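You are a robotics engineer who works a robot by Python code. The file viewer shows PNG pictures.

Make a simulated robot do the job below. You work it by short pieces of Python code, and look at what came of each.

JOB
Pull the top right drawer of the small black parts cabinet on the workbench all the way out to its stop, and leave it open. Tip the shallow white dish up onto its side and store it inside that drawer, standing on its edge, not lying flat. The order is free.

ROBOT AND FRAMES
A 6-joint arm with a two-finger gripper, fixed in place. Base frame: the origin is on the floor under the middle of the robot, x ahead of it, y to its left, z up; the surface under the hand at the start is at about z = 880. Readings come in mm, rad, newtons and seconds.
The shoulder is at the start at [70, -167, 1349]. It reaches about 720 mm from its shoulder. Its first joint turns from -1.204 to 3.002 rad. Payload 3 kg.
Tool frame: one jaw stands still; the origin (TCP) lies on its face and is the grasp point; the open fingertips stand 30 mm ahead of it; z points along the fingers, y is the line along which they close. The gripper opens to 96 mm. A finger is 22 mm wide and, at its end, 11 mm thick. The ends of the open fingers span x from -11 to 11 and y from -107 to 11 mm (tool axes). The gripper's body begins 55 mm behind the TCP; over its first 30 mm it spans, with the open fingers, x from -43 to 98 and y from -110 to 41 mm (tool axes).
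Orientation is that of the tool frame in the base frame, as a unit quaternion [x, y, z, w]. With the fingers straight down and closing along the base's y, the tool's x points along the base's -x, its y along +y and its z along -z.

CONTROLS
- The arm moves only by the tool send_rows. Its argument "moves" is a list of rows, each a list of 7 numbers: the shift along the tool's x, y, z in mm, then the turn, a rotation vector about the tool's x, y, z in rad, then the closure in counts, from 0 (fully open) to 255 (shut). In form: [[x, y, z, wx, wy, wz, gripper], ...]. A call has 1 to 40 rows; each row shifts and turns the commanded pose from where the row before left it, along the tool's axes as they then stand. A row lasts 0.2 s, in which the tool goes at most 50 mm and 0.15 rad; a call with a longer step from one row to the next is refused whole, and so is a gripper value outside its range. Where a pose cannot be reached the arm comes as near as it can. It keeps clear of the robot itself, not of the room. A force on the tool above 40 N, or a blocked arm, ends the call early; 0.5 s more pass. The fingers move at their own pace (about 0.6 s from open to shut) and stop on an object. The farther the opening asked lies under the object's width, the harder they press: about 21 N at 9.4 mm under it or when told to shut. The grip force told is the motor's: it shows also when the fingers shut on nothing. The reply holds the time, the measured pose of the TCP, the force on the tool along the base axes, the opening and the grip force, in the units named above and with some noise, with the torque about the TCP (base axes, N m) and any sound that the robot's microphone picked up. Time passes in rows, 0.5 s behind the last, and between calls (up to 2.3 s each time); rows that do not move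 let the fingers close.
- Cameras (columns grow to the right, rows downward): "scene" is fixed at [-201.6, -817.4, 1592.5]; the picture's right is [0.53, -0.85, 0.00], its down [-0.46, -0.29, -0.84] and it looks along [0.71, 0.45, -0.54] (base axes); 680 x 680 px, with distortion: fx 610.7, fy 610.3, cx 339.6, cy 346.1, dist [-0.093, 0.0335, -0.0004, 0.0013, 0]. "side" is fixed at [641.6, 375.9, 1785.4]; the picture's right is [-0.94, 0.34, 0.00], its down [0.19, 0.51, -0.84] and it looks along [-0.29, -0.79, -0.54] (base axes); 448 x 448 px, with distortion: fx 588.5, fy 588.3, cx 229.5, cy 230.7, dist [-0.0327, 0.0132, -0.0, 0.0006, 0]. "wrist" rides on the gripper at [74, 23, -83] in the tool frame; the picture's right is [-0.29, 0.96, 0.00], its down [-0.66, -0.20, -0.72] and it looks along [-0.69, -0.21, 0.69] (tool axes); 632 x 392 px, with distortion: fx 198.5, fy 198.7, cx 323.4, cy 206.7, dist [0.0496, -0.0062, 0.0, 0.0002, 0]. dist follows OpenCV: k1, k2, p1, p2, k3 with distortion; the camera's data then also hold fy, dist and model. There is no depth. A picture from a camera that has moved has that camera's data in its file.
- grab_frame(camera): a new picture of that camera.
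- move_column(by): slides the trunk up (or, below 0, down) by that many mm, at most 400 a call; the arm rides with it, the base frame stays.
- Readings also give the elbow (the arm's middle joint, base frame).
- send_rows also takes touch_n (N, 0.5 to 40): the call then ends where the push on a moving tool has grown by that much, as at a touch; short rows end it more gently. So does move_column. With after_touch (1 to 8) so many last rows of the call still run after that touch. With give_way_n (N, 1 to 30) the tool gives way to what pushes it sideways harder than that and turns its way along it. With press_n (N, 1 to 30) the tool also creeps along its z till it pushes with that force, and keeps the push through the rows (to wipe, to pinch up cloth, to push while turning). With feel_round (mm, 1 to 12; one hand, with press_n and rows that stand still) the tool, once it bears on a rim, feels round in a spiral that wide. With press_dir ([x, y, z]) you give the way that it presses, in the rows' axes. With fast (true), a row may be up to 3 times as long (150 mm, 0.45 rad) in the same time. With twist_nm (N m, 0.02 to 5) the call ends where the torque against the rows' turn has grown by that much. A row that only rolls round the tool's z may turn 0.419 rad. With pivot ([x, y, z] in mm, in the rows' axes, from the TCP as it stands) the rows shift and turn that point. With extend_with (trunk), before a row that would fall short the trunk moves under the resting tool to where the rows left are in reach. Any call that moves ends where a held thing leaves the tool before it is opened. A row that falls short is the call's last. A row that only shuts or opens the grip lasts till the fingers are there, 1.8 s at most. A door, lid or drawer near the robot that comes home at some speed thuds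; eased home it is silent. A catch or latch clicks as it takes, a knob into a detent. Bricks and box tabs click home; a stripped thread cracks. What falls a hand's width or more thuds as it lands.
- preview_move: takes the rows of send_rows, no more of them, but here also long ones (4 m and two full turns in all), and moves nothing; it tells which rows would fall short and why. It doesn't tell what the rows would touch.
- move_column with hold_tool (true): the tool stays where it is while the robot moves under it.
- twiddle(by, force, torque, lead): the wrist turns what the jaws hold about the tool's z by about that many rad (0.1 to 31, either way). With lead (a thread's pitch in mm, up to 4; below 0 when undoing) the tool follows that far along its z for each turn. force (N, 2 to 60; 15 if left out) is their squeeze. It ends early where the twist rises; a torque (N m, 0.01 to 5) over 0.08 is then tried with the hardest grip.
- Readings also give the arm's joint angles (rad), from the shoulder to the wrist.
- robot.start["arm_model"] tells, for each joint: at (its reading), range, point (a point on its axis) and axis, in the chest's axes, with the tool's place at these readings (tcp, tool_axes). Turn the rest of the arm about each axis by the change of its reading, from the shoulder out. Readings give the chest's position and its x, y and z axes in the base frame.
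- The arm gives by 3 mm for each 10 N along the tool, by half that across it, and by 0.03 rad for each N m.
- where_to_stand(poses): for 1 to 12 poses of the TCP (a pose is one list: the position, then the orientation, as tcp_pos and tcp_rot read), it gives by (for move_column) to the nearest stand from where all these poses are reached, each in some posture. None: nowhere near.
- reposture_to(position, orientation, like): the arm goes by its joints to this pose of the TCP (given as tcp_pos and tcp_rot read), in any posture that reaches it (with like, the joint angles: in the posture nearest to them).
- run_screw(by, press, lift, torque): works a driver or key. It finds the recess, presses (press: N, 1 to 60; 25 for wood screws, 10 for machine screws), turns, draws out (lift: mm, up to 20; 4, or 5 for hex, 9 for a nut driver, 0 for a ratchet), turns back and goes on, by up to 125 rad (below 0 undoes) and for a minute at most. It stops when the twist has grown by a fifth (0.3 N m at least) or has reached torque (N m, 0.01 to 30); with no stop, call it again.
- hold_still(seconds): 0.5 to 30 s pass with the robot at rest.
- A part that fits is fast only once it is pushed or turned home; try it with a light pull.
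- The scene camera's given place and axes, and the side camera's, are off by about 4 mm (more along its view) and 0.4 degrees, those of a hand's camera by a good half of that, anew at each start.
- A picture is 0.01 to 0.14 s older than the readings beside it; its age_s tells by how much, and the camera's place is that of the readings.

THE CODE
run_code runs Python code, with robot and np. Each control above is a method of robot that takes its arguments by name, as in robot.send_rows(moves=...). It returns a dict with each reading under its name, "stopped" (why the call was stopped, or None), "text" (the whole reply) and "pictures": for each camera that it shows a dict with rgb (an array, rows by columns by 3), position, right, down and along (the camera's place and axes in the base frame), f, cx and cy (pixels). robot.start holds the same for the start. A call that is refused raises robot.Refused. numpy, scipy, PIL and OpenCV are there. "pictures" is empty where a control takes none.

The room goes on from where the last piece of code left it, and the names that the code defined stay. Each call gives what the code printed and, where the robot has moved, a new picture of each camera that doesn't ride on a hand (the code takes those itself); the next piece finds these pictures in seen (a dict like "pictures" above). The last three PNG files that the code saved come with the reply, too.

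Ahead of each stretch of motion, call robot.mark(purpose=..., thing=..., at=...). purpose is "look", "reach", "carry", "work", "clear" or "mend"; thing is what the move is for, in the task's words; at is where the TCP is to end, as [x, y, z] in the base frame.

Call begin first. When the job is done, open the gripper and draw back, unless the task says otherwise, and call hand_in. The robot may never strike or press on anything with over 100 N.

Request:
begin()

```text
The code runs in /workdir/runs/start0.
t: 0.0
tcp_pos: [353.6, -271.2, 1326.2]
tcp_rot: [0.0, 1.0, 0.001, 0.0]
wrist_force: [-0.7, -0.2, 0.0]
torque: [0.0, 0.0, 0.06]
grip_width: 96.0
grip_force: 0.0
joint angles: [-0.017, 2.407, 0.0, 1.785, -0.749, 1.395, -2.997]
elbow: [102.2, -342.9, 1543.5]
trunk travel left (down, up): [-926.0, 14.0]
chest position: [0.5, -1.9, 1347.7]
chest axes: [[1.0, 0.0, -0.0002], [0.0, 1.0, 0.0023], [0.0002, -0.0023, 1.0]]
at 0 s; pictures: scene, side
```

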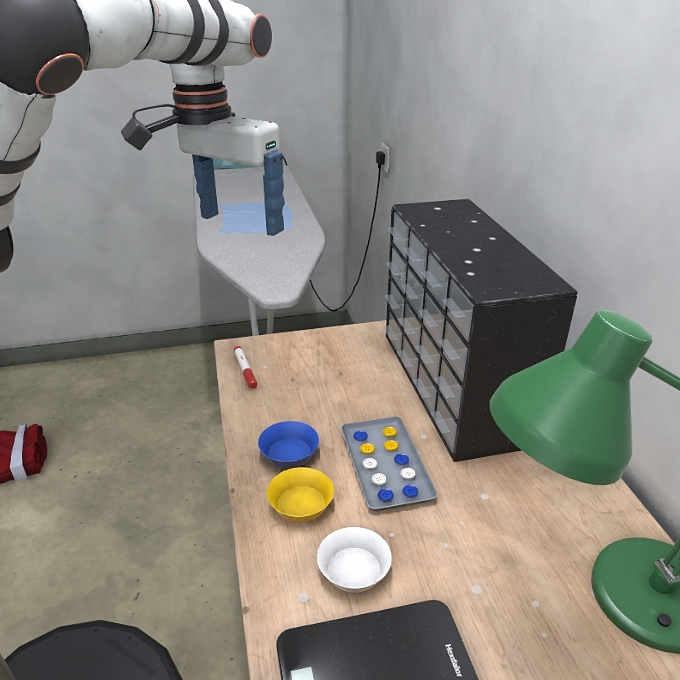

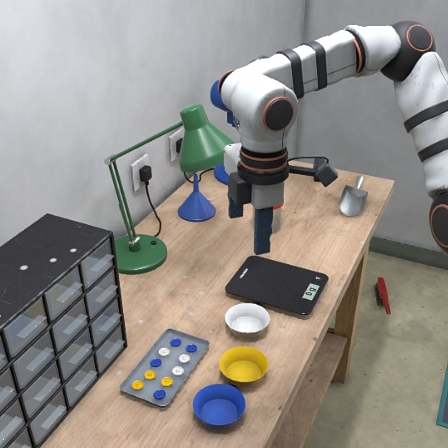

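```python
import cv2, json
from PIL import Image
print(robot.start.keys())
print(robot.start['arm_model'])
for k,v in robot.start['pictures'].items():
    print(k,{a:b for a,b in v.items() if a!='rgb'})
P={}
for c in ['scene','side','wrist']:
    r=robot.grab_frame(camera=c)
    P[c]=r['pictures'][c]
    print({a:b for a,b in P[c].items() if a!='rgb'})
def crop(p,box,s,name):
    im=Image.fromarray(p['rgb'] if isinstance(p,dict) else p).crop(box)
    im=im.resize((int(im.width*s),int(im.height*s)),Image.BICUBIC); im.save(name)
crop(P['scene'],(370,180,600,480),4,'a.png')
crop(P['side'],(0,200,300,448),4,'b.png')
crop(P['wrist'],(0,0,632,392),2,'c.png')
```

```text
dict_keys(['stopped', 'text', 't', 'tcp_pos', 'tcp_rot', 'wrist_force', 'torque', 'grip_width', 'grip_force', 'joint angles', 'elbow', 'trunk travel left (down, up)', 'chest position', 'chest axes', 'pictures', 'arm_model'])
{'at': [-0.01798, 2.40733, 0.0, 1.78512, -0.74944, 1.39487, -2.99621], 'range': [[-1.15192, 2.96706], [-0.40143, 2.56563], [0.0, 0.0], [0.03491, 2.51327], [-2.86234, 2.86234], [-2.00713, 2.00713], [-3.00197, 3.00197]], 'point': [[69.7, -99.6, 0.2], [69.7, -163.8, 0.4], [70.7, -216.5, 58.9], [100.7, -339.3, 195.1], [188.4, -345.4, 200.4], [353.3, -263.8, 169.0], [353.4, -264.0, 114.0]], 'axis': [[0.0, -1.0, 0.0023], [-0.9998, 0.0, 0.0177], [0.0, 0.0, 0.0], [0.0118, 0.7438, 0.6683], [0.9742, 0.1421, -0.1754], [-0.1449, 0.9894, -0.0033], [0.0002, -0.0034, -1.0]], 'slides': [False, False, False, False, False, False, False], 'tcp': [353.4, -264.5, -21.0], 'tool_axes': [[-1.0, 0.0, -0.0002], [0.0, 1.0, -0.0034], [0.0002, -0.0034, -1.0]]}
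scene {'position': array([-201.6, -817.4, 1592.5]), 'right': array([ 0.5318, -0.8469,  0.    ]), 'down': array([-0.4593, -0.2884, -0.8402]), 'along': array([ 0.7115,  0.4468, -0.5423]), 'f': 610.7, 'cx': 339.6, 'cy': 346.1, 'fy': 610.3, 'dist': array([-0.093 ,  0.0335, -0.0004,  0.0013,  0.    ]), 'model': 'radial', 'age_s': 0.052}
wrist {'position': array([ 281.4, -248.6, 1408.7]), 'right': array([0.2949, 0.9556, 0.0017]), 'down': array([ 0.6606, -0.2052,  0.7222]), 'along': array([ 0.6904, -0.2119, -0.6917]), 'f': 198.5, 'cx': 323.4, 'cy': 206.7, 'fy': 198.7, 'dist': array([ 0.0496, -0.0062,  0.    ,  0.0002,  0.    ]), 'model': 'radial', 'age_s': 0.051}
side {'position': array([ 641.6,  375.9, 1785.4]), 'right': array([-0.9392,  0.3435,  0.    ]), 'down': array([ 0.1852,  0.5062, -0.8423]), 'along': array([-0.2893, -0.791 , -0.539 ]), 'f': 588.5, 'cx': 229.5, 'cy': 230.7, 'fy': 588.3, 'dist': array([-0.0327,  0.0132, -0.    ,  0.0006,  0.    ]), 'model': 'radial', 'age_s': 0.058}
{'position': array([-201.6, -817.4, 1592.5]), 'right': array([ 0.5318, -0.8469,  0.    ]), 'down': array([-0.4593, -0.2884, -0.8402]), 'along': array([ 0.7115,  0.4468, -0.5423]), 'f': 610.7, 'cx': 339.6, 'cy': 346.1, 'fy': 610.3, 'dist': array([-0.093 ,  0.0335, -0.0004,  0.0013,  0.    ]), 'model': 'radial', 'age_s': 0.052}
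{'position': array([ 641.6,  375.9, 1785.4]), 'right': array([-0.9392,  0.3435,  0.    ]), 'down': array([ 0.1852,  0.5062, -0.8423]), 'along': array([-0.2893, -0.791 , -0.539 ]), 'f': 588.5, 'cx': 229.5, 'cy': 230.7, 'fy': 588.3, 'dist': array([-0.0327,  0.0132, -0.    ,  0.0006,  0.    ]), 'model': 'radial', 'age_s': 0.058}
{'position': array([ 281.4, -248.6, 1408.7]), 'right': array([0.2949, 0.9556, 0.0017]), 'down': array([ 0.6606, -0.2052,  0.7222]), 'along': array([ 0.6904, -0.2119, -0.6917]), 'f': 198.5, 'cx': 323.4, 'cy': 206.7, 'fy': 198.7, 'dist': array([ 0.0496, -0.0062,  0.    ,  0.0002,  0.    ]), 'model': 'radial', 'age_s': 0.051}
at 0 s; pictures: a.png, b.png, c.png
```

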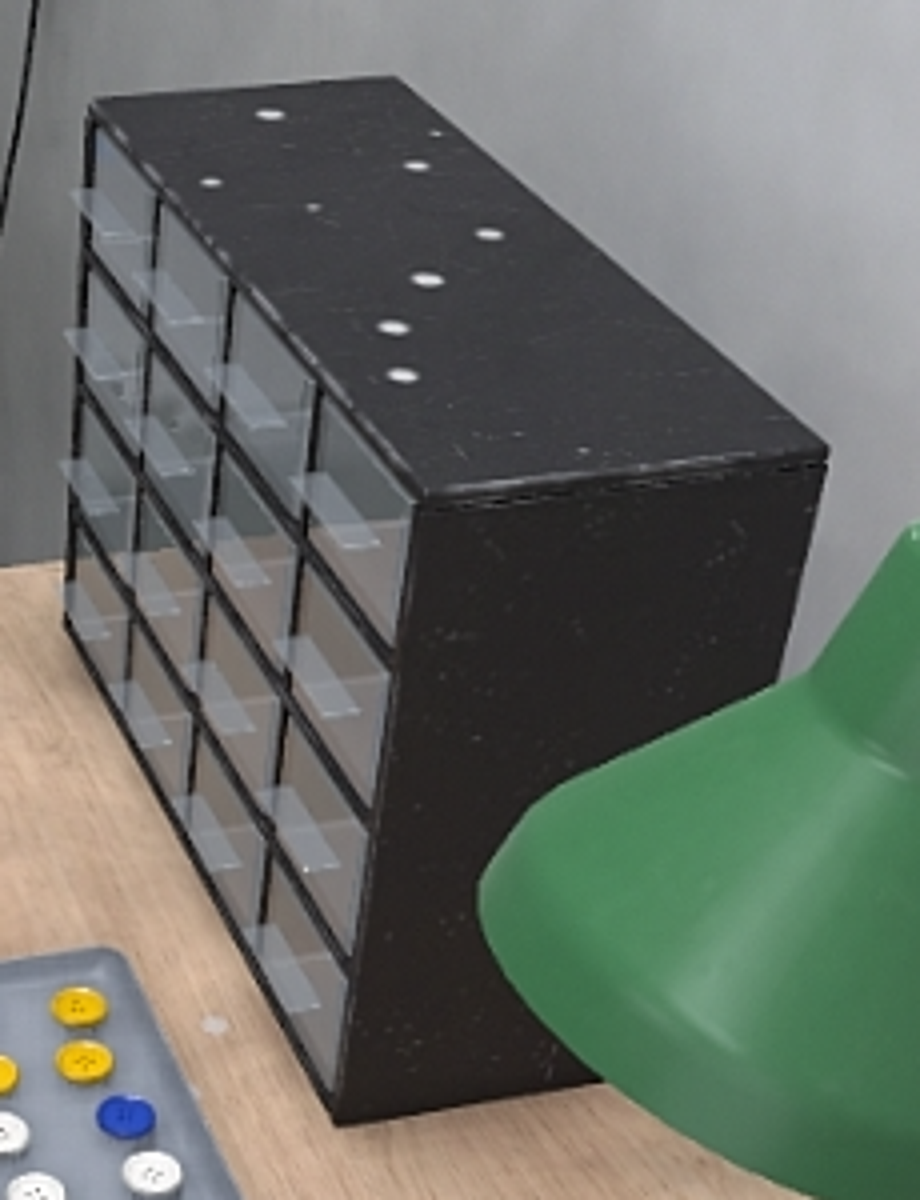

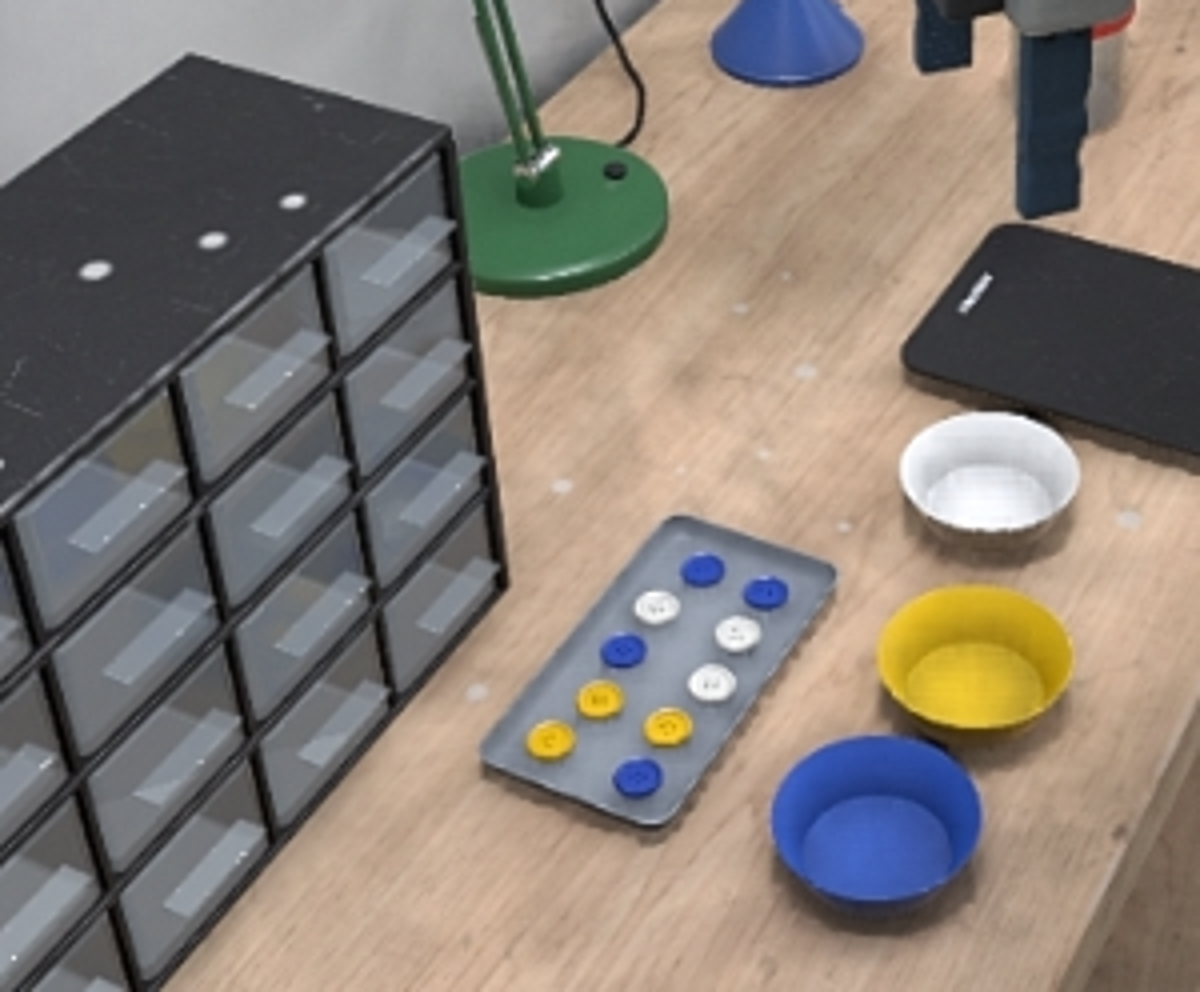

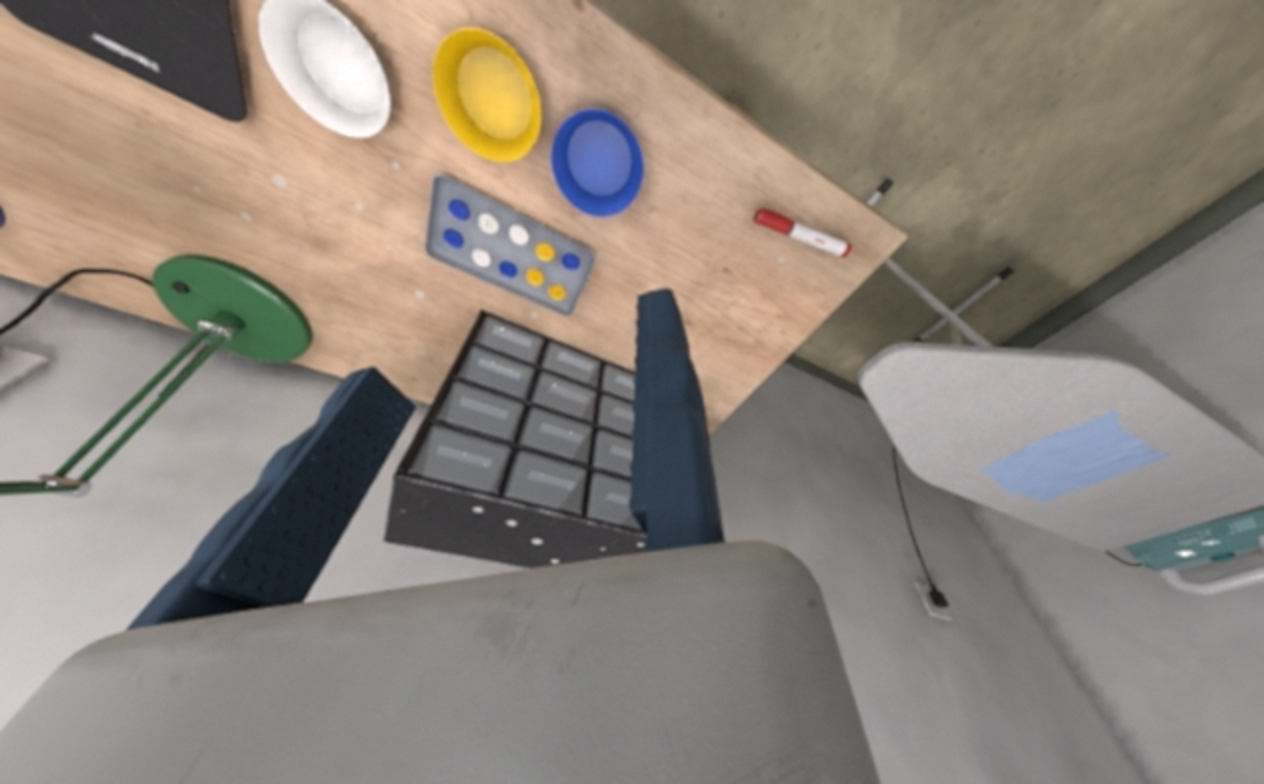

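```python
from scipy.spatial.transform import Rotation as R
from scipy.optimize import least_squares
def K(p): return np.array([[p['f'],0,p['cx']],[0,p['fy'],p['cy']],[0,0,1.]])
def ax(p): 
    M=np.array([p['right'],p['down'],p['along']]).T
    U,S,Vt=np.linalg.svd(M); return U@Vt
def ray(p,uv):
    n=cv2.undistortPointsIter(np.array([[uv]],float),K(p),np.array(p['dist'],float),None,None,(cv2.TERM_CRITERIA_COUNT|cv2.TERM_CRITERIA_EPS,100,1e-9))[0,0]
    d=ax(p)@np.array([n[0],n[1],1.]); return np.array(p['position'],float),d/np.linalg.norm(d)
def proj(p,X):
    X=np.atleast_2d(np.array(X,float)); c=(X-p['position'])@ax(p)
    uv,_=cv2.projectPoints(c,np.zeros(3),np.zeros(3),K(p),np.array(p['dist'],float)); return uv[:,0]
def onz(p,uv,z):
    o,d=ray(p,uv); return o+d*(z-o[2])/d[2]
def tri(*obs):
    A=np.zeros((3,3));b=np.zeros(3);rs=[]
    for p,uv in obs:
        o,d=ray(p,uv);M=np.eye(3)-np.outer(d,d);A+=M;b+=M@o;rs.append((M,o))
    X=np.linalg.solve(A,b); return X.round(1),[round(float(np.linalg.norm(M@(X-o))),1) for M,o in rs]
def avg(c,n=8):
    fr=[robot.grab_frame(camera=c)['pictures'][c] for i in range(n)]
    p=dict(fr[-1]); p['rgb']=np.mean([f['rgb'].astype(float) for f in fr],0).round().astype(np.uint8); 
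    p['position']=np.mean([f['position'] for f in fr],0)
    return p
sc,sd,wr=avg('scene'),avg('side'),avg('wrist')
def zoom(p,box,s,name,pts=None,grid=10,gain=1.0,lines=None):
    a=p['rgb'][box[1]:box[3],box[0]:box[2]]
    a=np.clip(a.astype(float)*gain,0,255).astype(np.uint8)
    im=cv2.resize(a,None,fx=s,fy=s,interpolation=cv2.INTER_CUBIC)
    im=np.ascontiguousarray(im)
    f=lambda u,v:(int(round((u-box[0]+.5)*s-.5)),int(round((v-box[1]+.5)*s-.5)))
    if grid:
        for u in range((box[0]//grid+1)*grid,box[2],grid):
            x=f(u,0)[0]; cv2.line(im,(x,0),(x,8),(255,0,0),1); cv2.putText(im,str(u),(x-12,20),0,.4,(255,0,0),1)
        for v in range((box[1]//grid+1)*grid,box[3],grid):
            y=f(0,v)[1]; cv2.line(im,(0,y),(8,y),(255,0,0),1); cv2.putText(im,str(v),(10,y+4),0,.4,(255,0,0),1)
    if pts is not None:
        for u,v in pts: cv2.circle(im,f(u,v),2,(255,0,0),-1)
    if lines is not None:
        for L in lines:
            for a_,b_ in zip(L[:-1],L[1:]): cv2.line(im,f(*a_),f(*b_),(0,255,0),1,cv2.LINE_AA)
    Image.fromarray(im).save(name)
A=lambda u,v:(370+u/4-.375,180+v/4-.375)
B=lambda u,v:(u/4-.375,200+v/4-.375)
C=lambda u,v:(u/2-.25,v/2-.25)
print('top front right',tri((sc,A(418,494)),(sd,B(448,127)),(wr,C(398,474))))
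print('top back right',tri((sc,A(828,447)),(sd,B(190,54)),(wr,C(386,540))))
print('bot front right',tri((sc,A(338,1127)),(sd,B(508,585)),(wr,C(482,311))))
print('paint',tri((sc,A(403,375)),(sd,B(292,201)),(wr,C(478,509))),tri((sc,A(393,327)),(sd,B(212,241)),(wr,C(511,523))))
print('dish',tri((sc,(354.5,555)),(sd,B(990,473)),(wr,C(325,62))))
print('spot',tri((sc,(304,597)),(sd,B(1129,519))),tri((sc,(476,590)),(sd,B(805,372)),(wr,C(279,181))))
zoom(sc,(425,255,505,375),10,'a.png',gain=1.3)
zoom(sd,(65,220,135,300),14,'b.png',gain=1.3)
zoom(wr,(180,190,290,280),10,'c.png',gain=1.3)
```

```text
top front right (array([ 526.9, -581.1, 1180.6]), [3.3, 3.8, 6.5])
top back right (array([ 637.5, -695. , 1180.5]), [5.1, 2.2, 7.1])
bot front right (array([ 526.2, -583.2,  883.9]), [2.4, 3.3, 5.6])
paint (array([ 605.6, -543.2, 1182.6]), [4.6, 2.3, 6.5]) (array([ 643.2, -524.2, 1182.9]), [4.7, 1.9, 6.1])
dish (array([ 255.1, -549.9,  912.4]), [4.6, 5.6, 10.0])
spot (array([ 187.2, -518.9,  882.9]), [1.4, 1.4]) (array([ 315.3, -707.2,  880.9]), [1.9, 4.7, 6.4])
at 0 s; pictures: a.png, b.png, c.png
```

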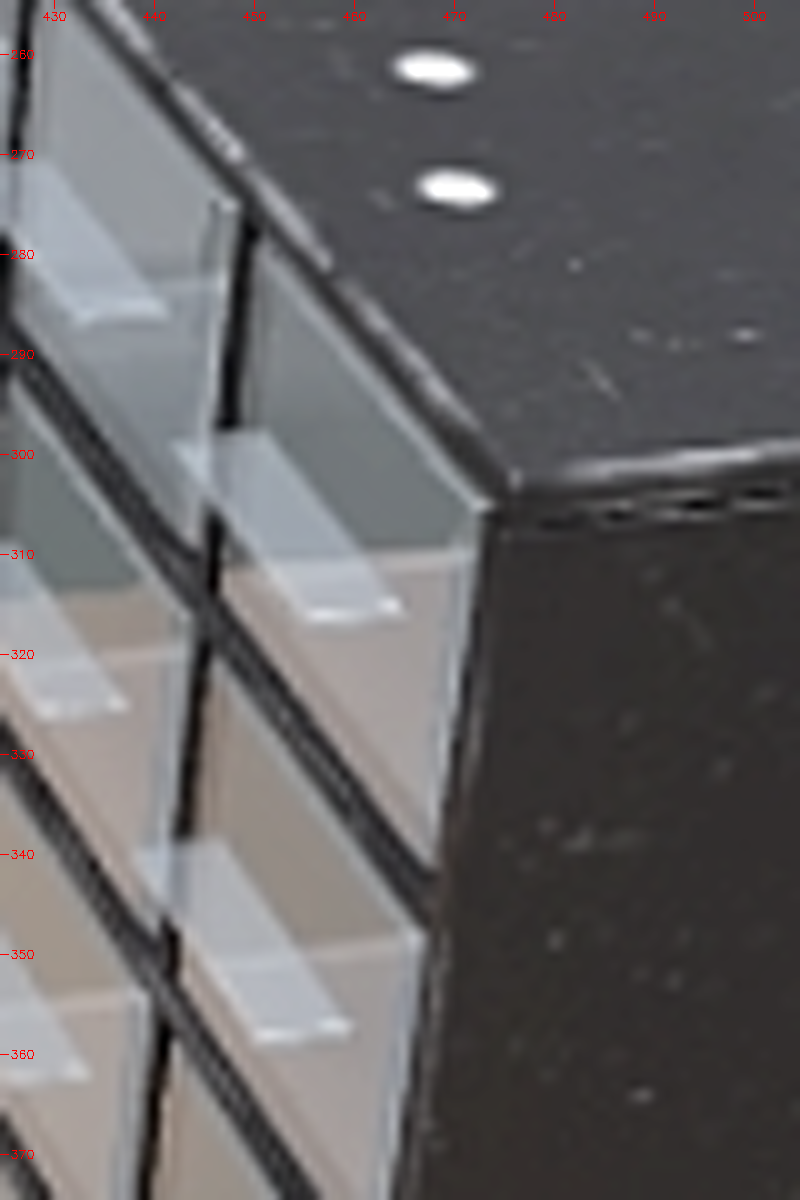

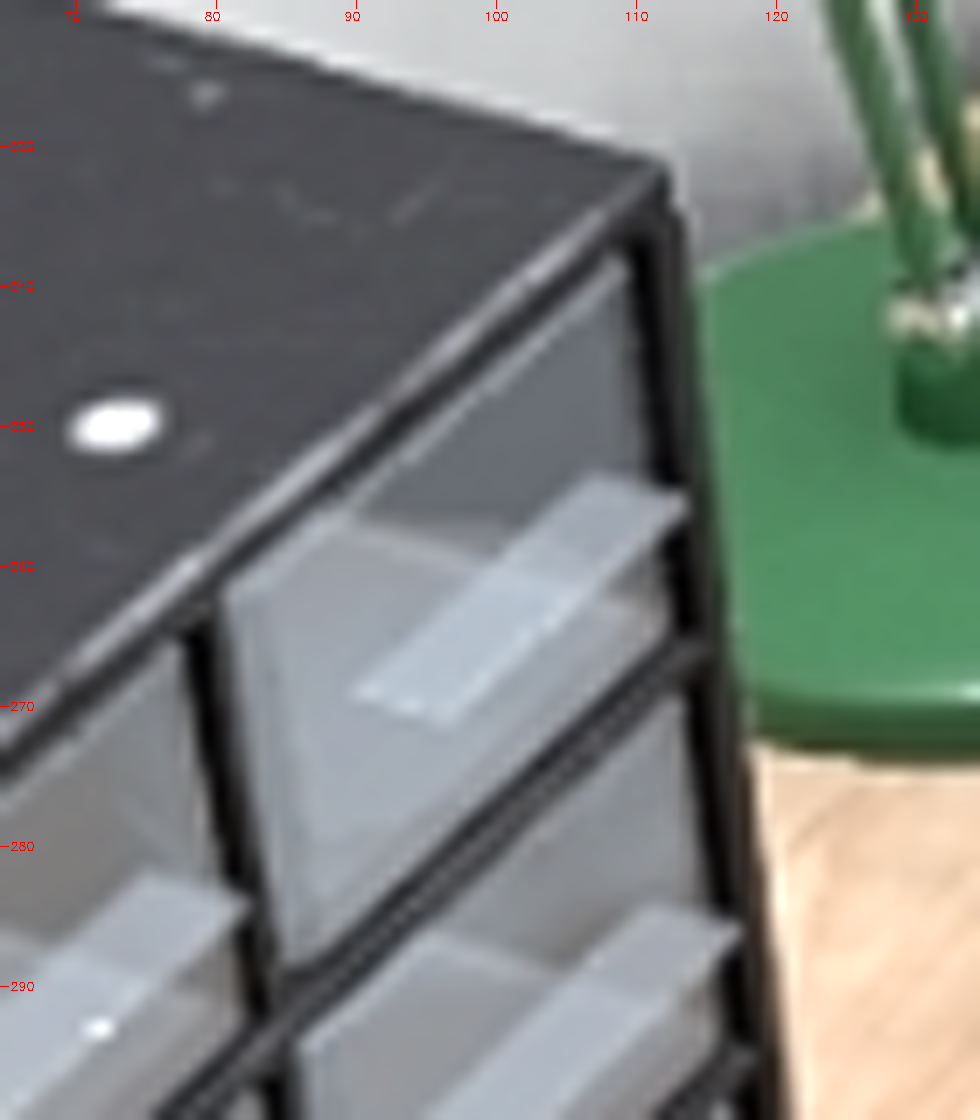

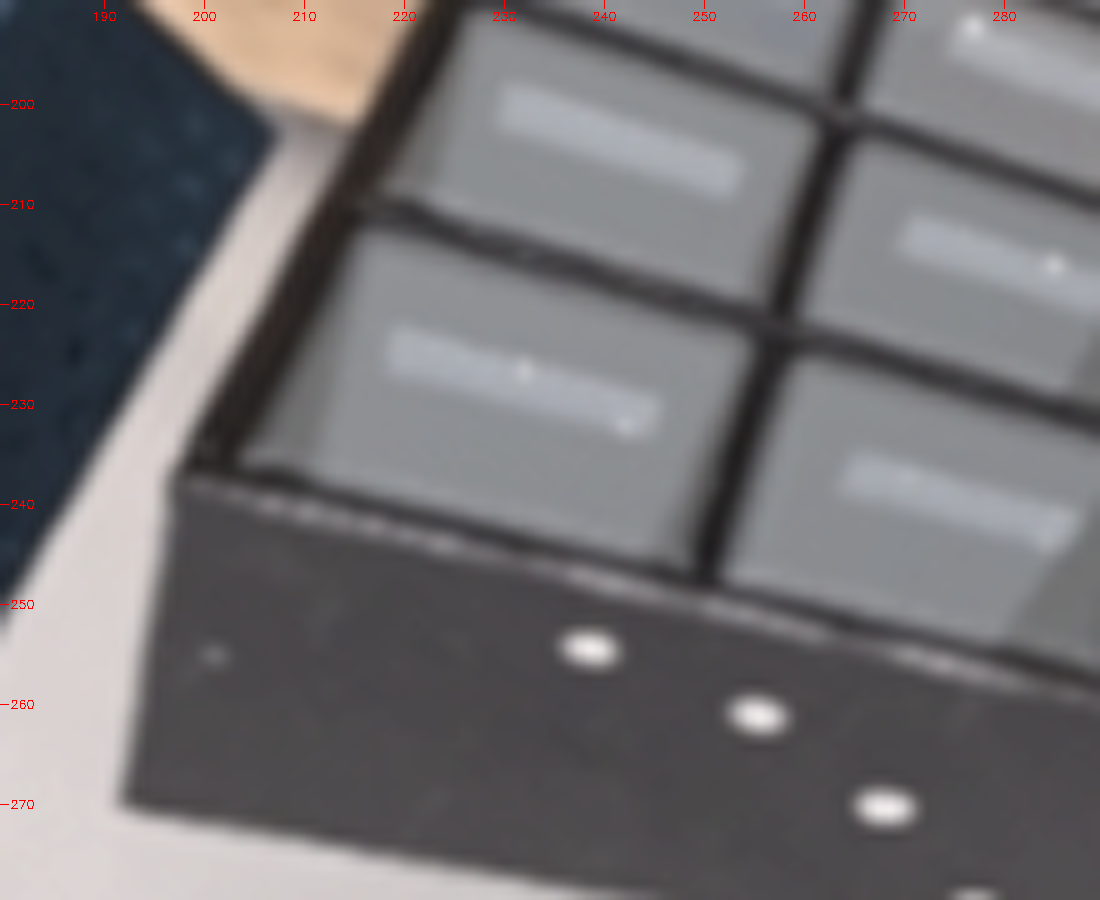

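```python
def blob(p,uv,r,mode):
    a=p['rgb'].astype(float); u,v=int(round(uv[0])),int(round(uv[1]))
    w=a[v-r:v+r+1,u-r:u+r+1]
    if mode=='w': s=w.mean(2)
    elif mode=='y': s=(w[...,0]+w[...,1])/2-w[...,2]
    elif mode=='b': s=w[...,2]-w[...,0]
    elif mode=='g': s=w[...,2]-w[...,0]*0.8
    border=np.r_[s[0],s[-1],s[:,0],s[:,-1]]; bg=np.median(border)
    s=s-bg; 
    cen=s[r-2:r+3,r-2:r+3].max()
    m=(s>0.4*cen).astype(np.uint8); n,l=cv2.connectedComponents(m)
    sub=np.where(s[r-2:r+3,r-2:r+3]==cen); lab=l[sub[0][0]+r-2,sub[1][0]+r-2]
    from scipy.ndimage import binary_fill_holes
    mm=binary_fill_holes(l==lab); wt=np.clip(s/cen/0.7,0,1)*cv2.dilate(mm.astype(np.uint8),np.ones((3,3),np.uint8)); wt[cv2.erode(mm.astype(np.uint8),np.ones((3,3),np.uint8))>0]=1
    yy,xx=np.mgrid[-r:r+1,-r:r+1]; return (u+(wt*xx).sum()/wt.sum(),v+(wt*yy).sum()/wt.sum())
L=[ # scene, side, wrist
('w',A(403,375),B(292,201),C(478,509)),('w',A(393,327),B(212,241),C(511,523)),('w',A(428,279),B(95,271),C(537,541)),
('b',(410,491),B(703,570),C(453,238)),('b',(385.5,495),B(766,593),C(459,209)),('w',(407.5,473),B(657,607),C(481,258)),('w',(379,479),B(737,634),C(488,224)),
('b',(401.5,459),B(624,650),C(508,269)),('w',(370,463.5),B(712,683),C(518,234)),('y',(391,445.5),B(600,699),C(535,277)),('y',(367,448),B(668,727),C(545,252)),
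('y',(390,431.5),B(550,739),C(556,292)),('b',(360,436),B(638,777),C(570,261)),
('g',(476,590),B(805,372),C(279,181)),('g',(304,597),B(1129,519),None),('g',(485,497),B(561,486),C(419,295)),('g',(423.5,436),B(476,692),C(535,315)),('g',(535,604),B(740,309),C(246,216))]
cams=[sc,sd,wr]
OBS=[]
for l in L:
    o=[]
    for i,uv in enumerate(l[1:]):
        if uv is None: continue
        b=blob(cams[i],uv,[10,8,7][i],l[0]); o.append((i,b))
        if np.hypot(b[0]-uv[0],b[1]-uv[1])>1.2: print('moved',l[0],i,uv,b)
    OBS.append(o)
    print(tri(*[(cams[i],b) for i,b in o]))
OBS.append([(0,A(828,447)),(1,B(190,54)),(2,(191.8,270))])
def pert(p,x):
    q=dict(p); M=R.from_rotvec(x[3:]).as_matrix()@ax(p)
    q['position']=np.array(p['position'])+x[:3]; q['right'],q['down'],q['along']=M.T; return q
X0=np.array([tri(*[(cams[i],b) for i,b in o])[0] for o in OBS])
def res(x):
    cs=[pert(cams[i],x[6*i:6*i+6]) for i in range(3)]; X=x[18:].reshape(-1,3); r=[]
    for o,Xk in zip(OBS,X):
        for i,b in o: r+=list((proj(cs[i],Xk)[0]-b)/0.3)
    for i,(sp,sr) in enumerate([(3,.005),(3,.005),(1.7,.003)]):
        r+=list((x[6*i:6*i+3]@ax(cams[i]))/np.array([sp,sp,sp*1.5]))+list(x[6*i+3:6*i+6]/sr)
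    r+=list((X[13:18,2]-X[13:18,2].mean())/0.3)+list((X[:3,2]-X[:3,2].mean())/0.3)
    return np.array(r)
s=least_squares(res,np.r_[np.zeros(18),X0.ravel()],x_scale='jac',loss='soft_l1')
np.set_printoptions(suppress=True,precision=4,linewidth=150)
print(s.x[:18].reshape(3,6)); print(s.x[18:].reshape(-1,3).round(1)); print(np.abs(s.fun).max(),np.sqrt((s.fun**2).mean()))
dx=s.x[:18].reshape(3,6).copy()
sc2,sd2,wr2=[pert(cams[i],dx[i]) for i in range(3)]
zoom(sc,(300,510,410,610),10,'a.png')
zoom(sd,(215,290,280,345),16,'b.png')
zoom(wr,(115,0,210,80),11,'c.png')
```

```text
(array([ 605.2, -543.1, 1182.8]), [4.6, 2.1, 6.2])
(array([ 643. , -524.3, 1182.9]), [4.8, 2.0, 6.3])
(array([ 693.5, -518.8, 1182.9]), [5.0, 1.9, 6.5])
(array([ 423.3, -552.6,  890.2]), [2.4, 4.6, 6.8])
(array([ 396. , -523.9,  890.3]), [2.4, 4.5, 6.6])
(array([ 454.4, -532.5,  891.7]), [2.8, 4.3, 6.7])
(array([ 419.7, -499.1,  891.5]), [2.3, 4.4, 6.4])
(array([ 478.9, -508.1,  890.4]), [2.8, 4.3, 6.9])
(array([ 442.2, -469.6,  891.9]), [2.4, 4.2, 6.2])
(array([ 499. , -478. ,  890.4]), [2.9, 4.2, 6.8])
(array([ 471. , -448. ,  890.5]), [2.7, 4.4, 6.7])
(array([ 528.7, -459.6,  890.4]), [3.1, 4.1, 6.9])
(array([ 493.1, -421.5,  891. ]), [2.8, 4.3, 6.8])
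(array([ 315.3, -706.7,  882.1]), [2.2, 4.7, 6.8])
(array([ 187.2, -518.1,  883.4]), [2.2, 2.2])
(array([ 479.1, -654.7,  882.4]), [3.1, 4.4, 7.2])
(array([ 556.6, -512. ,  883.2]), [3.3, 4.2, 7.2])
(array([ 335. , -782.1,  881.7]), [2.4, 4.9, 7.1])
[[ 0.3659  0.8979 -4.2844 -0.0011  0.0047 -0.    ]
 [-0.4458  1.2967  1.0926  0.0032  0.004  -0.0023]
 [ 0.3614 -0.2994  0.7017 -0.0027 -0.0025  0.0006]]
[[ 602.  -543.3 1180.3]
 [ 639.7 -524.4 1180.3]
 [ 690.3 -518.8 1180.3]
 [ 420.1 -553.6  886.7]
 [ 392.9 -525.   886.7]
 [ 451.3 -533.5  888.1]
 [ 416.6 -500.2  887.7]
 [ 475.9 -509.1  886.6]
 [ 439.2 -470.6  887.9]
 [ 496.1 -478.9  886.5]
 [ 468.2 -449.   886.4]
 [ 525.9 -460.5  886.4]
 [ 490.3 -422.5  886.8]
 [ 311.7 -707.5  879.6]
 [ 180.8 -518.1  879.7]
 [ 475.8 -655.3  879.6]
 [ 553.7 -512.7  879.6]
 [ 331.4 -782.4  879.6]
 [ 633.4 -695.  1178.7]]
1.0575521089994921 0.26526902070741587
at 0 s; pictures: a.png, b.png, c.png
```

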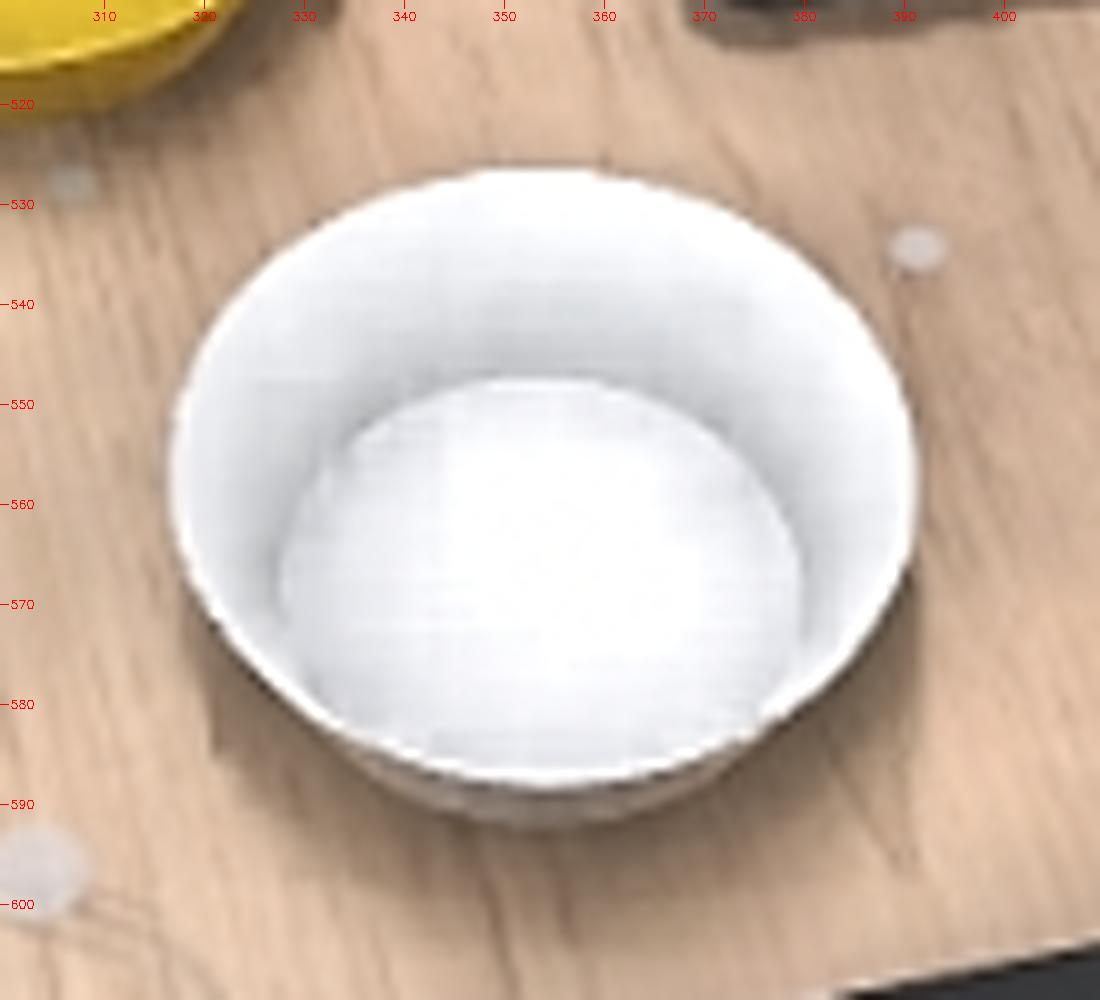

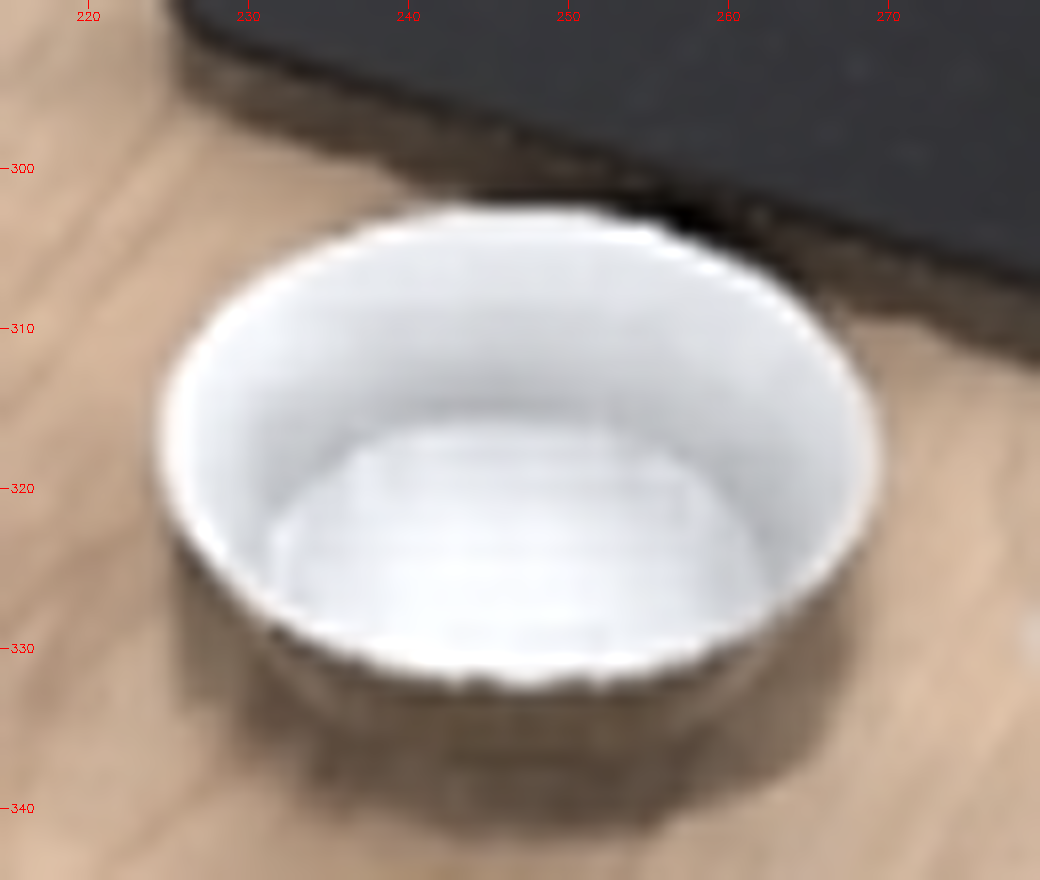

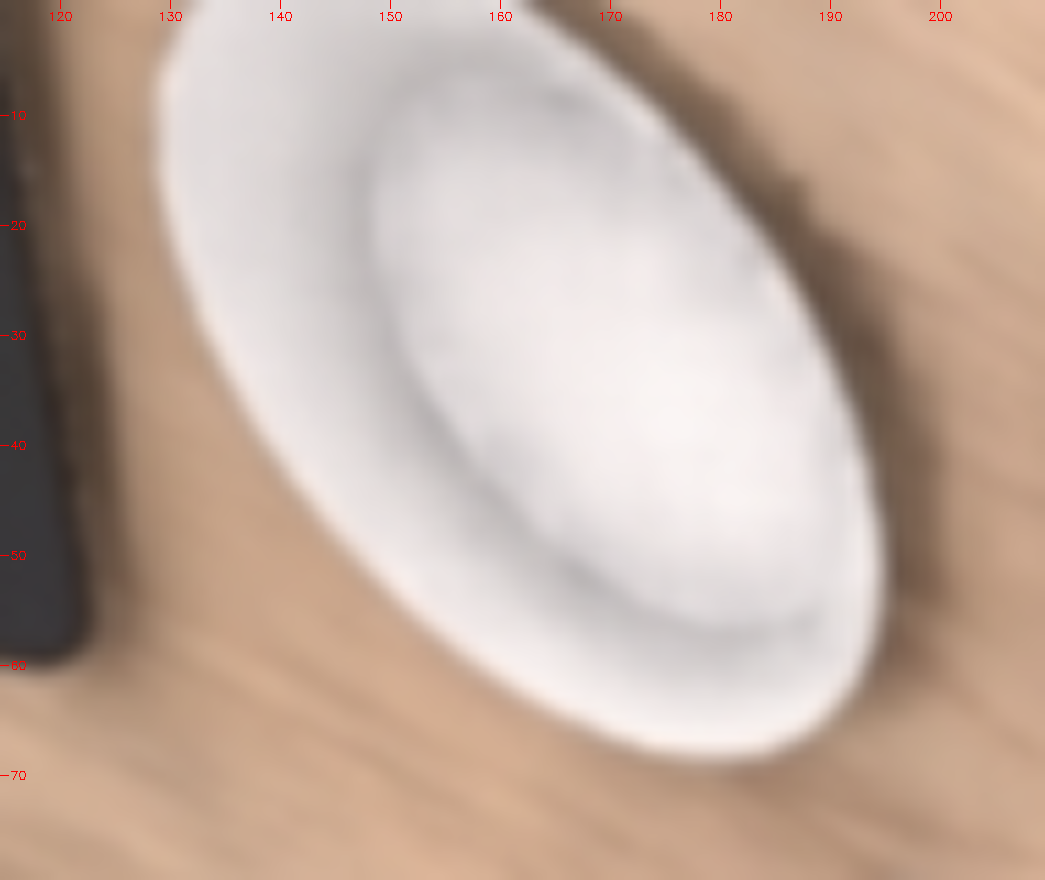

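```python
def edgepts(p,c,rmax):
    a=p['rgb'][...,2].astype(np.float32); out=[]
    from scipy.ndimage import map_coordinates
    for t in np.linspace(0,2*np.pi,48,endpoint=False):
        rr=np.arange(5,rmax,.1); u=c[0]+rr*np.cos(t); v=c[1]+rr*np.sin(t)
        if v.min()<0: 
            k=v>=0; rr,u,v=rr[k],u[k],v[k]
        s_=map_coordinates(a,[v,u],order=3,mode='nearest'); g=s_[10:]-s_[:-10]; i=g.argmin()
        if g[i]<-14: out.append((u[i+5],v[i+5]))
    return np.array(out)
E=[edgepts(sc,(354,557),42),edgepts(sd,(247,317),26),edgepts(wr,(162,32),48)]
cs=[sc2,sd2,wr2]
def rr_(x): return np.array([np.linalg.norm(onz(c,uv,x[2])[:2]-x[:2])-x[3] for c,e in zip(cs,E) for uv in e])
s=least_squares(rr_,[252,-550,910,45],loss='soft_l1'); print('rim',s.x,np.std(s.fun)); rim=s.x
fl=[(327.7,568),(379.7,569),(353,547.3),(335,554),(372,554.5),(330,578)]
for z in (881,882,883,884):
    s=least_squares(lambda x:[np.linalg.norm(onz(sc2,uv,z)[:2]-x[:2])-x[2] for uv in fl],[252,-550,35]);print(z,s.x)
print('outer bottom r',np.linalg.norm(onz(sc2,(353.5,592.3),879.6)[:2]-rim[:2]))
TFR=tri((sc2,(475,303)),(sd2,(112.2,231.3)),(wr2,(197,238)));print(TFR)
BFR=tri((sc2,A(338,1127)),(sd2,B(508,585)),(wr2,C(482,311)));print(BFR)
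print('TFL',onz(sc2,A(92,99),1180),'TBL',onz(sc2,A(396,75),1180),'BFL',onz(sc2,A(64,625),879.6),'TBR',onz(sc2,A(828,447),1180))
pts={'tab outer left':[(441.7,298.5),(96.3,271.7),(246.2,229.3)],'tab inner left':[(451.3,297.6),(89.7,269.2),(244.3,233.7)],
'tab outer right':[(455.4,316.6),(113.7,255.4),(219.5,221.8)],'tab inner right':[(465,315.6),(107.3,253.2),(217.5,226.7)],
'dr top left':[(450.3,278.5),(80.3,262.2),(248.3,247)],'dr top right':[(473,305),(109.2,237.7),(203,236)],'dr bot left':[(446.5,314),(85.6,289.5),(255,223.7)],'dr bot right':[(467.7,342.3),(112.5,264.8),(215.5,212.3)]}
for k,v in pts.items(): print(k,tri(*zip(cs,v)))
```

```text
rim [ 252.7288 -552.1627  909.8157   50.3671] 0.5318097154459421
881 [ 253.701  -552.0058   35.5852]
882 [ 253.0578 -552.3798   35.5348]
883 [ 252.4145 -552.7538   35.4845]
884 [ 251.7712 -553.1278   35.4342]
outer bottom r 35.83701344643735
(array([ 523. , -582.6, 1179.4]), [1.2, 0.2, 1.3])
(array([ 523.1, -584. ,  880.7]), [0.9, 1.0, 1.7])
TFL [ 803.5618 -304.6378 1180.    ] TBL [ 915.0588 -414.9547 1180.    ] BFL [ 806.3103 -301.0295  879.6   ] TBR [ 631.2816 -695.4838 1180.    ]
tab outer left (array([ 568.7, -514.4, 1143.3]), [0.9, 0.3, 0.7])
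tab inner left (array([ 579.2, -525.7, 1144.1]), [0.3, 0.7, 0.4])
tab outer right (array([ 529.5, -553.3, 1143.5]), [0.8, 0.7, 1.2])
tab inner right (array([ 539.6, -564.5, 1144.5]), [0.3, 0.4, 0.6])
dr top left (array([ 593.8, -516.5, 1169.6]), [1.7, 0.5, 2.1])
dr top right (array([ 530.3, -577.9, 1170.7]), [0.7, 1.1, 1.7])
dr bot left (array([ 592.4, -516.6, 1106.8]), [0.8, 0.4, 1.1])
dr bot right (array([ 530.6, -577.2, 1107.4]), [0.4, 1.0, 1.3])
at 0 s; pictures: none, as the robot has not moved
```

```python
O=np.array([523,-583.3,0.]); U=np.array([0.709,0.705,0]);U/=np.linalg.norm(U); N=np.array([-U[1],U[0],0]); Z=np.array([0,0,1.])
def cab(u,n,z): return O+u*U+n*N+z*Z
def tocab(X): X=np.array(X)-O; return np.array([X@U,X@N,X[2]]).round(1)
for k,v in pts.items(): print(k,tocab(tri(*zip(cs,v))[0]))
print('yellow',onz(sc2,(301,491),910),'blue',onz(sc2,(289,441),910))
print('scale',tri((sc2,(443,600)),(sd2,B(903,358))),onz(sc2,(278,632),900))
print('tray',[onz(sc2,uv,892).round() for uv in [(370,511),(438,499),(400,416),(342,425)]])
print('table edge',[onz(sc2,uv,880).round() for uv in [(214,341),(247,678)]])
am=robot.start['arm_model']
q0=np.array(am['at']); PT=np.array(am['point']); AXS=np.array(am['axis']); RG=np.array(am['range'])
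CH=np.array(robot.start['chest position']); CA=np.array(robot.start['chest axes']).T
def fk(q,ch=None):
    ch=CH if ch is None else ch
    Rm=np.eye(3);t=np.zeros(3);ps=[]
    for i in range(7):
        ps.append(Rm@PT[i]+t)
        if i==2: continue
        Ri=R.from_rotvec(AXS[i]/np.linalg.norm(AXS[i])*(q[i]-q0[i])).as_matrix()
        t=Rm@(PT[i]-Ri@PT[i])+t; Rm=Rm@Ri
    return CA@(Rm@np.array(am['tcp'])+t)+ch, CA@Rm@np.array(am['tool_axes']).T, np.array(ps)@CA.T+ch
idx=[0,1,3,4,5,6]
def ik(p,M,qs,ch=None):
    def f(x):
        q=np.zeros(7);q[idx]=x;a,b,_=fk(q,ch); return np.r_[(a-p)/200,R.from_matrix(b@M.T).as_rotvec()]
    s=least_squares(f,np.clip(np.array(qs)[idx],RG[idx,0]+1e-4,RG[idx,1]-1e-4),bounds=(RG[idx,0],RG[idx,1]))
    q=np.zeros(7);q[idx]=s.x; return q,np.linalg.norm(s.fun)
def allik(p,M,n=30,ch=None):
    out=[];rs=np.random.RandomState(0)
    for i in range(n):
        q,e=ik(p,M,rs.uniform(RG[:,0],RG[:,1]),ch)
        if e<1e-3 and not any(np.abs(q-o).max()<.05 for o in out): out.append(q)
    return out
print(fk(q0))
zoom(sc,(470,290,680,500),5,'a.png',grid=20)
zoom(sd,(90,70,270,280),5,'b.png',grid=20)
zoom(sc,(90,0,320,250),4,'c.png',grid=20)
```

```text
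tab outer left [  81.    16.6 1143.3]
tab inner left [  80.5    1.2 1144.1]
tab outer right [  25.8   16.7 1143.5]
tab inner right [  25.     1.6 1144.5]
dr top left [  97.3   -2.6 1169.6]
dr top right [   9.    -1.3 1170.7]
dr bot left [  96.2   -1.6 1106.8]
dr bot right [   9.7   -1.  1107.4]
yellow [ 311.8048 -424.7629  910.    ] blue [ 392.5136 -343.997   910.    ]
scale (array([ 259.8, -679.4,  897.8]), [1.8, 1.8]) [ 112.9278 -529.2528  900.    ]
tray [array([ 347., -524.,  892.]), array([ 422., -600.,  892.]), array([ 566., -460.,  892.]), array([ 491., -385.,  892.])]
table edge [array([591.,   3., 880.]), array([  54., -526.,  880.])]
(array([ 353.8958, -266.3517, 1326.021 ]), array([[-1.    , -0.    ,  0.    ],
       [ 0.    ,  1.    , -0.0011],
       [ 0.    , -0.0011, -1.    ]]), array([[  70.2   , -101.5005, 1347.657 ],
       [  70.2001, -165.7009, 1347.7093],
       [  71.2118, -218.5355, 1406.0879],
       [ 101.239 , -341.6487, 1541.9995],
       [ 188.9401, -347.7609, 1547.2679],
       [ 353.8338, -266.0887, 1516.0226],
       [ 353.9228, -266.1622, 1461.0221]]))
at 0 s; pictures: a.png, b.png, c.png
```

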